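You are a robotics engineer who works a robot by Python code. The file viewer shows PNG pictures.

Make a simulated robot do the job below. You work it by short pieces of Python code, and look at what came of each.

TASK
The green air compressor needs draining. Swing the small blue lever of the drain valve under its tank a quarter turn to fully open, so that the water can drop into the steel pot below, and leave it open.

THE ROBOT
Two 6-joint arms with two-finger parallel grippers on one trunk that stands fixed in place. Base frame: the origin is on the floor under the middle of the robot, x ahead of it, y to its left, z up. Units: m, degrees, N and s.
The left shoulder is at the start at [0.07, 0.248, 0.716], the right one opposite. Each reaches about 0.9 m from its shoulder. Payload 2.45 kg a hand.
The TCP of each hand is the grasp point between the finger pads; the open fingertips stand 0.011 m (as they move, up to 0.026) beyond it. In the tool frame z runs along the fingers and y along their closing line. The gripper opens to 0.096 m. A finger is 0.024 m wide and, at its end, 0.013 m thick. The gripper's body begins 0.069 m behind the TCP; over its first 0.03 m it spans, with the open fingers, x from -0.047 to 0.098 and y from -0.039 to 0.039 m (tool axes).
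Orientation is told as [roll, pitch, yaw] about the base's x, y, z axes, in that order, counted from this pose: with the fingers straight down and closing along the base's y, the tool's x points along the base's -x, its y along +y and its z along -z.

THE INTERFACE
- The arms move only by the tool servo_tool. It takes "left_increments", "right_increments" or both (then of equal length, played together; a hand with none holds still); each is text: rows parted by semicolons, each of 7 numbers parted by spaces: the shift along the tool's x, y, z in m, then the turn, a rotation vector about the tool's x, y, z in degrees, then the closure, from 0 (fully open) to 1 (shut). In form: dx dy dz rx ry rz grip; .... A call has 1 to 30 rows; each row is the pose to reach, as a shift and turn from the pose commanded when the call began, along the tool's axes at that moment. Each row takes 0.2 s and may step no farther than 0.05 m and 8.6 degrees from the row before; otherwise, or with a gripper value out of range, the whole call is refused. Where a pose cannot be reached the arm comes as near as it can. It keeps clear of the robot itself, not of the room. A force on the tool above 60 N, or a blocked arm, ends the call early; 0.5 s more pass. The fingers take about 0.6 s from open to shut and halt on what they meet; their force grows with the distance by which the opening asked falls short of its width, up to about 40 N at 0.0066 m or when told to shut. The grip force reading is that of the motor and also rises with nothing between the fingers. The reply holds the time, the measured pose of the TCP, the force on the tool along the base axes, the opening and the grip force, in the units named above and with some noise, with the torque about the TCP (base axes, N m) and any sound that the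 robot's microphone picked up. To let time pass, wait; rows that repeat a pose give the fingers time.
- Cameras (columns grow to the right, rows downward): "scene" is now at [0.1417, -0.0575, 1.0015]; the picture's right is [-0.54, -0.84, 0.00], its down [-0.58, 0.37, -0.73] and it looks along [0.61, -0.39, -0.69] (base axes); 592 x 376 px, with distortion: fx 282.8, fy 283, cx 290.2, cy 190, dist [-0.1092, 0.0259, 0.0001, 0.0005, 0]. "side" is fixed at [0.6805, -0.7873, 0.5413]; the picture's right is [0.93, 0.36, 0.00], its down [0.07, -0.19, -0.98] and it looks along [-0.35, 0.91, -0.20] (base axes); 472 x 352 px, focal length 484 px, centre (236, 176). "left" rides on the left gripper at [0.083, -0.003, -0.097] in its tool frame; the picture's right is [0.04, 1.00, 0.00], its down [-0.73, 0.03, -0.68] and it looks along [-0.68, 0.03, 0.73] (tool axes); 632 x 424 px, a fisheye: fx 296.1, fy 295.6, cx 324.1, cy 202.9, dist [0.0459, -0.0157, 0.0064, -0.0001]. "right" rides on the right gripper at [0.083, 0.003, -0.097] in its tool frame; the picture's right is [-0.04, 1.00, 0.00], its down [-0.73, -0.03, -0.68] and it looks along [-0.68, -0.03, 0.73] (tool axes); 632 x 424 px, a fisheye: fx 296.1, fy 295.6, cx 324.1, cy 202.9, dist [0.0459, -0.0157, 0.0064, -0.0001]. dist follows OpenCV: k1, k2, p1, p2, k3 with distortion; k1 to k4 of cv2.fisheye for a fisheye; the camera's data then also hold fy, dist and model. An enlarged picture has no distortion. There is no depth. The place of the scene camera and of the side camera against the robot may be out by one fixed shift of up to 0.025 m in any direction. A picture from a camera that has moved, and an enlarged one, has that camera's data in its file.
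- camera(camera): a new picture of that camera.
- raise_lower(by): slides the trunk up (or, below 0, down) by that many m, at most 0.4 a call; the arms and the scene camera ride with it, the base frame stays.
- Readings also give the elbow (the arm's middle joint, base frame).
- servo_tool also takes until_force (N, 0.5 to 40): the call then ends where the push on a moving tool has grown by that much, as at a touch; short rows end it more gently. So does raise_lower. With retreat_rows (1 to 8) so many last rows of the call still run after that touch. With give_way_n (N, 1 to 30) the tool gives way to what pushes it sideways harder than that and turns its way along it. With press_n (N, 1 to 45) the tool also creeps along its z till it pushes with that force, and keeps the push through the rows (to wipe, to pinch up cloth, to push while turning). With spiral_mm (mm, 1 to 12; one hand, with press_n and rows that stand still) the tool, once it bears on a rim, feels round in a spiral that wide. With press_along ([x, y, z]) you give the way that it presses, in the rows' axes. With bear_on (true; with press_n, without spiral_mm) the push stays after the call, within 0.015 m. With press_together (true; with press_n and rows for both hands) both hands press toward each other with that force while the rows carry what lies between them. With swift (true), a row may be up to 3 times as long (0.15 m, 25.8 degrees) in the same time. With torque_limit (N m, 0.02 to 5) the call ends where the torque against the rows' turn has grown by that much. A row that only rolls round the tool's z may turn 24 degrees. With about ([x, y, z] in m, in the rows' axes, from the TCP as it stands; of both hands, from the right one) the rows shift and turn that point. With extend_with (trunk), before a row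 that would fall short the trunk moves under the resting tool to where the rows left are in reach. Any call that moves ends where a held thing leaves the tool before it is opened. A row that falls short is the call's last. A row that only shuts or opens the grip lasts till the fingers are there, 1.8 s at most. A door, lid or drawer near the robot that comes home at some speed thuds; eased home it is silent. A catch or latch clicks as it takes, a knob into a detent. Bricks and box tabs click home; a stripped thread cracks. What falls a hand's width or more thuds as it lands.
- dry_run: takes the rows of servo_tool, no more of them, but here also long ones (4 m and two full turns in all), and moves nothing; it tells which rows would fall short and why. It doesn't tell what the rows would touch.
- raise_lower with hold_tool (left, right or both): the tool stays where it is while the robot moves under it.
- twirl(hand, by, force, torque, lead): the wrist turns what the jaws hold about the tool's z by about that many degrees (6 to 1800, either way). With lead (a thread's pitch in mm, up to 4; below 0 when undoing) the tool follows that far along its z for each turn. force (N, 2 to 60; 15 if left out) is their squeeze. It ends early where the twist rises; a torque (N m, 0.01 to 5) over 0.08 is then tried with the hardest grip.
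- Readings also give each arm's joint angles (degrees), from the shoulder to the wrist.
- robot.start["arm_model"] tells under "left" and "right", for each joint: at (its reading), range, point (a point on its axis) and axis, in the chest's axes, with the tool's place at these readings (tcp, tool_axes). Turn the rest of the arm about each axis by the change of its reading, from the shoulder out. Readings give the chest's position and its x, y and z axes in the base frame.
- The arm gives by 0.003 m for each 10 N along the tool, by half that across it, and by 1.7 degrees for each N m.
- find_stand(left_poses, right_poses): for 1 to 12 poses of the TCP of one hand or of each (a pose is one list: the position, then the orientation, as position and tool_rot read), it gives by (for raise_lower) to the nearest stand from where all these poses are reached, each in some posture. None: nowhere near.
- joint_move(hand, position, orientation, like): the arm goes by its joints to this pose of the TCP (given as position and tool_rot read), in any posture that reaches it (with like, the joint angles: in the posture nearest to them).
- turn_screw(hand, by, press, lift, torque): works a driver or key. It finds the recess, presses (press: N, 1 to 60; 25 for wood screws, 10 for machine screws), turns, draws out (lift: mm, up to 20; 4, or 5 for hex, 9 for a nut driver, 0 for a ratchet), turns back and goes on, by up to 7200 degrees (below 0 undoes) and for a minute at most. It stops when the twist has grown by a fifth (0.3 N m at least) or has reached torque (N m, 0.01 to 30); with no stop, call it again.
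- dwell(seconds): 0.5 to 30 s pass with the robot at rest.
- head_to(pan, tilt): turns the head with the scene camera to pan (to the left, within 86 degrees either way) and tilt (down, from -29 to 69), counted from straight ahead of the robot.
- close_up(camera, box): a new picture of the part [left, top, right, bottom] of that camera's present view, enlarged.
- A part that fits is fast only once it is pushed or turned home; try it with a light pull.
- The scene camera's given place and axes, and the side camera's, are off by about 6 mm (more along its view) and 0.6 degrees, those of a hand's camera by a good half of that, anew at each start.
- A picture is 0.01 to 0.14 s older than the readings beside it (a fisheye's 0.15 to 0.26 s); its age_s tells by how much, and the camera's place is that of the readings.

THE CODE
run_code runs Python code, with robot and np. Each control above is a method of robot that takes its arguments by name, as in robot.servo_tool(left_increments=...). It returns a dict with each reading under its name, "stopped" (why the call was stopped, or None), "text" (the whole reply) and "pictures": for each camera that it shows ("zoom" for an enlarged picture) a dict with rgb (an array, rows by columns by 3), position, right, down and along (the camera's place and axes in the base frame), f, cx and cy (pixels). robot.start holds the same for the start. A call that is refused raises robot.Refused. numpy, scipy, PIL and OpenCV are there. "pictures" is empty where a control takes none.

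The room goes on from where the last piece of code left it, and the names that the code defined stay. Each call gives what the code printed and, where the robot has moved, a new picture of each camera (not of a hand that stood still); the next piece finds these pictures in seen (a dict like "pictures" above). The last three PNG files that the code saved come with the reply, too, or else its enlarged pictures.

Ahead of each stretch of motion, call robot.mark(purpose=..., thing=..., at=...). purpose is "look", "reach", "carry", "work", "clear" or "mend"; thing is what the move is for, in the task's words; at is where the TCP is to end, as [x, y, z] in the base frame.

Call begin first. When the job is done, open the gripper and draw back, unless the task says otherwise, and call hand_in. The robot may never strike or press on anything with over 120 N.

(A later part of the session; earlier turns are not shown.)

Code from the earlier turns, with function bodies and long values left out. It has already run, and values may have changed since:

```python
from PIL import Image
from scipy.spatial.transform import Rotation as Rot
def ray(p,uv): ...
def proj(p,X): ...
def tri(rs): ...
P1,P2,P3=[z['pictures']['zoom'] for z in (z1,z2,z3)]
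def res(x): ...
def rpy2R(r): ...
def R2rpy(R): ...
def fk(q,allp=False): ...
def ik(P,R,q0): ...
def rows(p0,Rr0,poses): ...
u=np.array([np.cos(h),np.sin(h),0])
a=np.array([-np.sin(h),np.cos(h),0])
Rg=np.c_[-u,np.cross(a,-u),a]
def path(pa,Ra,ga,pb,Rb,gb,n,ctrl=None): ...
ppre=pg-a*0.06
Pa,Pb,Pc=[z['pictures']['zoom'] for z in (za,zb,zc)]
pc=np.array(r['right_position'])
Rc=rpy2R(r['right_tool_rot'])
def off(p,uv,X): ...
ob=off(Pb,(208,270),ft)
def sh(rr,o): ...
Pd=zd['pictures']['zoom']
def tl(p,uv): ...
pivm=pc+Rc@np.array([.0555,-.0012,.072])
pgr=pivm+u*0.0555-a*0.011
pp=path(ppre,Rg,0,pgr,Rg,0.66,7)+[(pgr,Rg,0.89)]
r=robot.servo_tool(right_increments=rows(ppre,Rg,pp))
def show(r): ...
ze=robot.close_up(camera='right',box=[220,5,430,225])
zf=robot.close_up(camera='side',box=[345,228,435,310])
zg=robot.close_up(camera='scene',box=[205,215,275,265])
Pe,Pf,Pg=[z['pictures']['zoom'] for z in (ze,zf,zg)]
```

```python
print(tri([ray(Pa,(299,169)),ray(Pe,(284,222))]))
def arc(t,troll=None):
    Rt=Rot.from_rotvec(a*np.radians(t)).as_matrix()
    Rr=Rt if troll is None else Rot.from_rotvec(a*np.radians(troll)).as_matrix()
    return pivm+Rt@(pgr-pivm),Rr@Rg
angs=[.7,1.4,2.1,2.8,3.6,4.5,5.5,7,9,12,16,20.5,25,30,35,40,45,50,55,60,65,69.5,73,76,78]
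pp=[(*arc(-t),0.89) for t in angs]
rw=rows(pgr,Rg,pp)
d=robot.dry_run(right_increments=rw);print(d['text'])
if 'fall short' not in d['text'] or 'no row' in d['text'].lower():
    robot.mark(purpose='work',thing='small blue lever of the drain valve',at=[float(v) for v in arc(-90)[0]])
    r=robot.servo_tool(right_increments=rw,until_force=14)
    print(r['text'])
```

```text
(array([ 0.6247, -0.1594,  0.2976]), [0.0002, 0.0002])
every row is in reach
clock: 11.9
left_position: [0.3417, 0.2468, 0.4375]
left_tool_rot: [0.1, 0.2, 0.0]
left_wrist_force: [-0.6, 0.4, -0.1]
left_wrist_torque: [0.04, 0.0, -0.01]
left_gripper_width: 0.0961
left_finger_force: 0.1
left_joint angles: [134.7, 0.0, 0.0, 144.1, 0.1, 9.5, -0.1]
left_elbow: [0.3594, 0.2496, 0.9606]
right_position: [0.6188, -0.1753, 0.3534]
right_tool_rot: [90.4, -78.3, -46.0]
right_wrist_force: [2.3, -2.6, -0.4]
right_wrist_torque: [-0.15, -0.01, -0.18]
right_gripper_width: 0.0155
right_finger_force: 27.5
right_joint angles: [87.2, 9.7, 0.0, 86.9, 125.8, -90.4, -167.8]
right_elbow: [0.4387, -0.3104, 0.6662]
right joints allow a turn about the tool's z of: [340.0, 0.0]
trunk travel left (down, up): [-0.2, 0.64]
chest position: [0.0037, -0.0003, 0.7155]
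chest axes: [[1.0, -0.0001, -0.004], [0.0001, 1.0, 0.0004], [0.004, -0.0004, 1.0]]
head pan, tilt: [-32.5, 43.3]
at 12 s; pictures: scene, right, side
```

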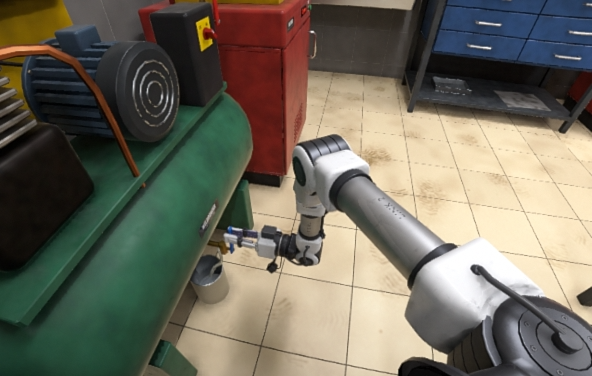

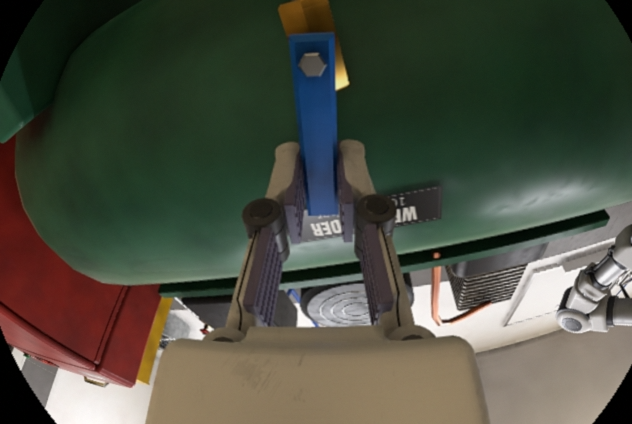

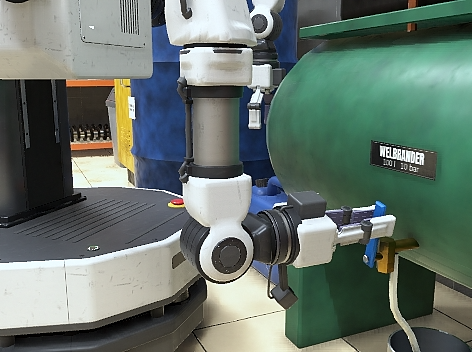

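```python
pcmd,Rcmd=arc(-78)
seq=[(79,.82),(81,.77),(83.5,.75),(86,.75),(88,.75),(89.5,.75),(90.5,.75),(91.3,.75),(92.1,.75),(92.9,.75),(93.7,.75),(94.5,.75),(95.3,.75)]
pp=[(*arc(-t,-(78-(t-78)*0.1)),g) for t,g in seq]
rw=rows(pcmd,Rcmd,pp)
d=robot.dry_run(right_increments=rw);print(d['text'])
if 'every row is in reach' in d['text']:
    robot.mark(purpose='work',thing='small blue lever of the drain valve',at=[float(v) for v in arc(-92)[0]])
    r=robot.servo_tool(right_increments=rw,until_force=8)
    print(r['text'])
    zh=robot.close_up(camera='right',box=[220,0,430,240])
    zi=robot.close_up(camera='side',box=[325,185,435,285])
    zj=robot.close_up(camera='scene',box=[180,210,280,310])
    for n,z in (('zh',zh),('zi',zi),('zj',zj)):
        Image.fromarray(z['pictures']['zoom']['rgb']).save(n+'.png')
```

```text
every row is in reach
clock: 17.6
left_position: [0.3415, 0.247, 0.4376]
left_tool_rot: [0.1, 0.2, 0.0]
left_wrist_force: [-0.1, 0.0, 0.1]
left_wrist_torque: [-0.03, -0.02, 0.03]
left_gripper_width: 0.0961
left_finger_force: 0.0
left_joint angles: [134.7, 0.0, 0.0, 144.2, 0.3, 9.5, -0.3]
left_elbow: [0.3594, 0.2496, 0.9606]
right_position: [0.6105, -0.1661, 0.3548]
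right_tool_rot: [88.9, -76.6, -44.4]
right_wrist_force: [3.7, -4.0, 0.5]
right_wrist_torque: [-0.03, -0.04, -0.07]
right_gripper_width: 0.0238
right_finger_force: 2.0
right_joint angles: [87.7, 8.8, 0.0, 89.3, 126.7, -91.1, -167.8]
right_elbow: [0.4404, -0.3097, 0.6705]
right joints allow a turn about the tool's z of: [340.0, 0.0]
trunk travel left (down, up): [-0.2, 0.64]
chest position: [0.0037, -0.0003, 0.7156]
chest axes: [[1.0, 0.0002, -0.0041], [-0.0002, 1.0, 0.0004], [0.0041, -0.0004, 1.0]]
head pan, tilt: [-32.5, 43.3]
stopped in row 13 (right hand): the force on the tool changed by as much as was asked; the commanded pose now lies on the row's line, as far along as the tool got
at 18 s; pictures: scene, right, side, zh.png, zi.png, zj.png
```

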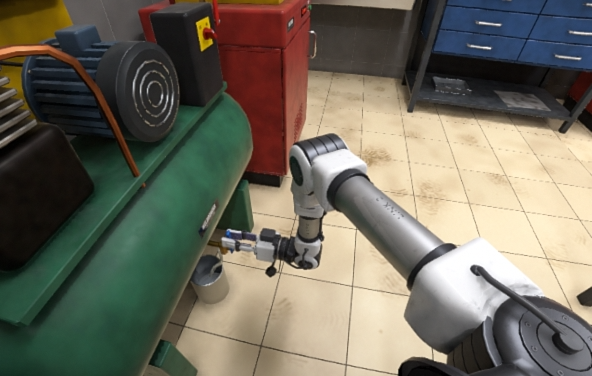

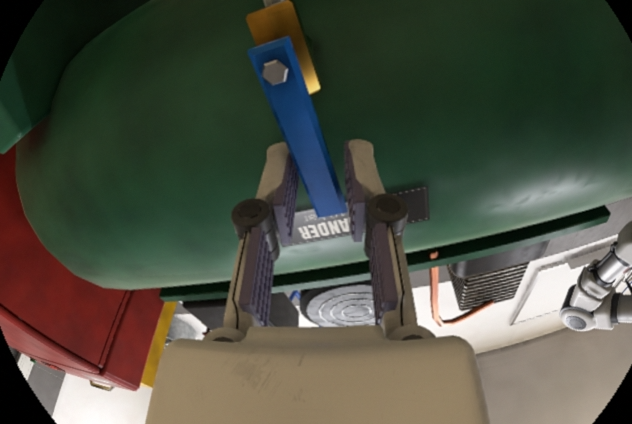

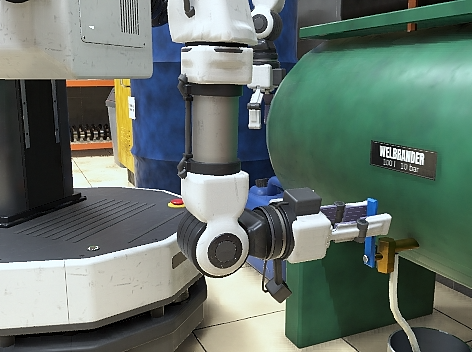

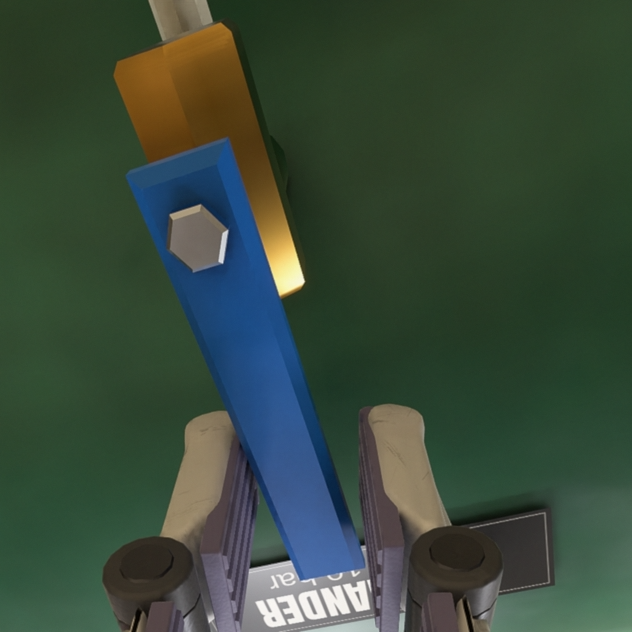

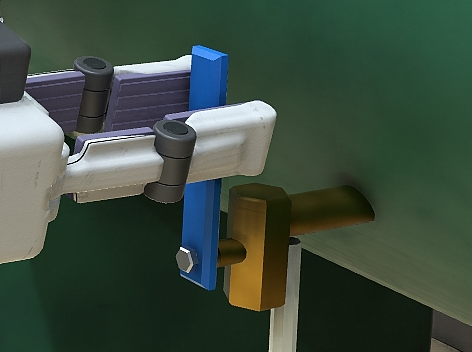

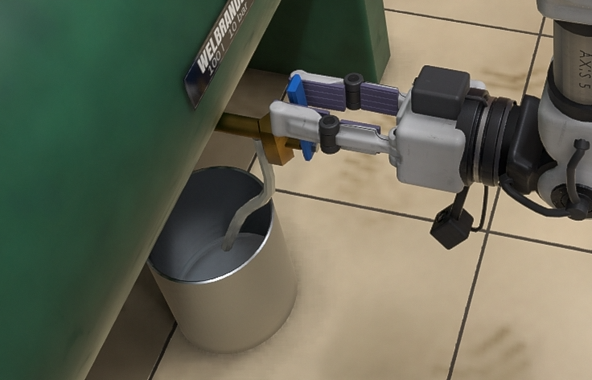

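```python
Ph=zh['pictures']['zoom'];Pi=zi['pictures']['zoom']
def onpl(p,uv,dz=0,o2=0):
    o,d=ray(p,uv);o=o+o2;X=o+d*((pivm+a*dz-o)@a)/(d@a);return np.array([(X-pivm)@u,(X-pivm)[2]])
def ang(p,r1,r2,t1,t2,dz=0,o2=0):
    A=(onpl(p,r1,dz,o2)+onpl(p,r2,dz,o2))/2;B=(onpl(p,t1,dz,o2)+onpl(p,t2,dz,o2))/2
    return np.degrees(np.arctan2(*(B-A)[::-1])),np.linalg.norm(B-A)
print('start',ang(Pa,(244,87),(350,82),(288,592),(362,589)))
print('now',ang(Ph,(126,176),(229,139),(299,579),(365,567)))
print('side start',ang(P1,(107,146),(107,146),(315,246),(315,246),o2=ob))
print('side now',ang(Pi,(215,288),(215,288),(228,57),(228,57),o2=ob),'body',ang(Pi,(285,302),(285,302),(291,205),(291,205),dz=.03,o2=ob))
```

```text
start (np.float64(0.2391951123721712), np.float64(0.09050550844091236))
now (np.float64(90.09735303564659), np.float64(0.08918727861047179))
side start (np.float64(1.0163993922348642), np.float64(0.09209375175147044))
side now (np.float64(90.43427384598832), np.float64(0.08849526302167496)) body (np.float64(90.66789333315143), np.float64(0.03836008733980981))
at 18 s; pictures: none, as the robot has not moved
```

```python
pn=np.array(r['right_position']);Rn=rpy2R(r['right_tool_rot'])
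seq=[(0.001,.6),(0.004,.42),(0.014,.22),(0.032,.05),(0.055,0),(0.08,0),(0.102,0),(0.115,0),(0.12,0)]
pp=[(pn-a*s,Rn,g) for s,g in seq]
rw=rows(pn,Rn,pp)
d=robot.dry_run(right_increments=rw);print(d['text'])
if 'every row is in reach' not in d['text']:
    pp=[(pn-a*s,Rot.from_rotvec(a*np.radians(s/0.12*15)).as_matrix()@Rn,g) for s,g in seq]
    rw=rows(pn,Rn,pp)
    d=robot.dry_run(right_increments=rw);print(d['text'])
if 'every row is in reach' in d['text']:
    robot.mark(purpose='clear',thing='small blue lever of the drain valve',at=[float(v) for v in pp[-1][0]])
    r=robot.servo_tool(right_increments=rw);show(r)
    zh=robot.close_up(camera='right',box=[190,0,390,160])
    zi=robot.close_up(camera='side',box=[325,185,472,352])
    zj=robot.close_up(camera='scene',box=[180,210,280,310])
    for n,z in (('zk',zh),('zl',zi),('zm',zj)):
        Image.fromarray(z['pictures']['zoom']['rgb']).save(n+'.png')
```

```text
right hand would fall short: row 6, 7, 8, 9 (row 6: joint 6 at its end (1 is at the shoulder); short by 0.01 m and 1.0 degrees; another posture of the arm reaches the last pose; with extend_with the robot looks for a place from which the rows are in reach)
every row is in reach
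None
clock: 20.2
right_position: [0.5227, -0.2504, 0.3557]
right_tool_rot: [89.6, -61.4, -44.9]
right_wrist_force: [-0.4, 0.4, 0.4]
right_wrist_torque: [-0.01, -0.01, -0.02]
right_gripper_width: 0.0958
right_finger_force: 0.0
right_joint angles: [87.2, 24.6, 0.0, 99.7, 110.1, -95.3, -162.7]
right_elbow: [0.4129, -0.4028, 0.6685]
at 20 s; pictures: scene, right, side, zk.png, zl.png, zm.png
```

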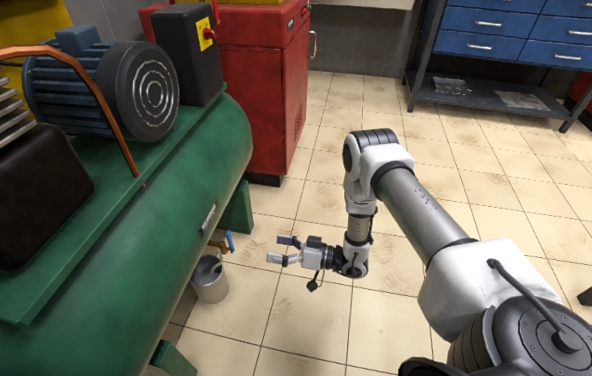

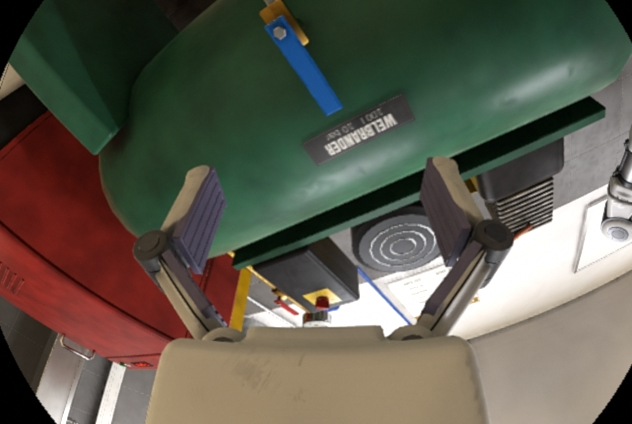

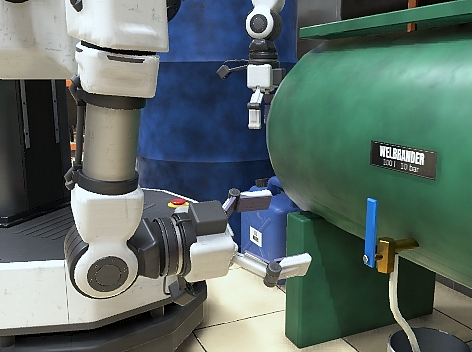

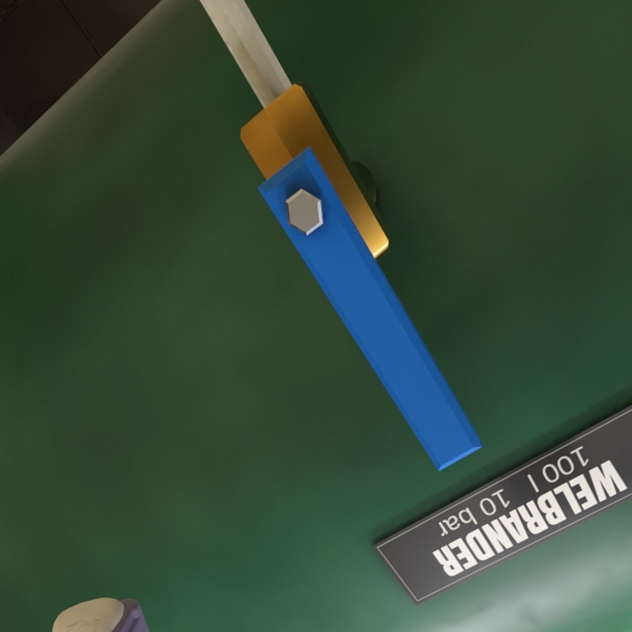

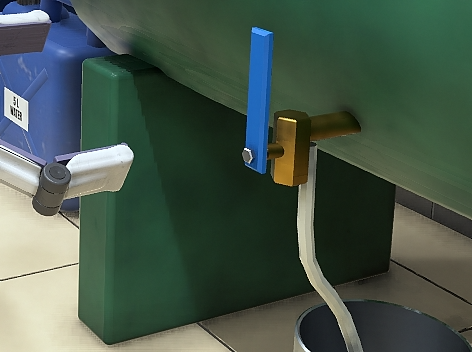

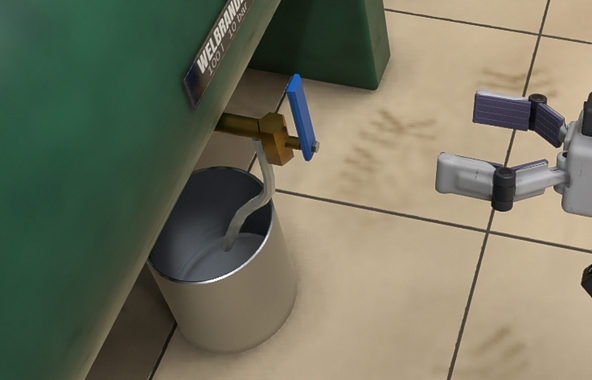

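```python
print(ang(zh['pictures']['zoom'],(258,187),(310,147),(440,471),(482,447)))
```

```text
(np.float64(90.14369679607006), np.float64(0.09002607143842732))
at 20 s; pictures: none, as the robot has not moved
```

Request:
hand_in()

```text
Handed in.
```

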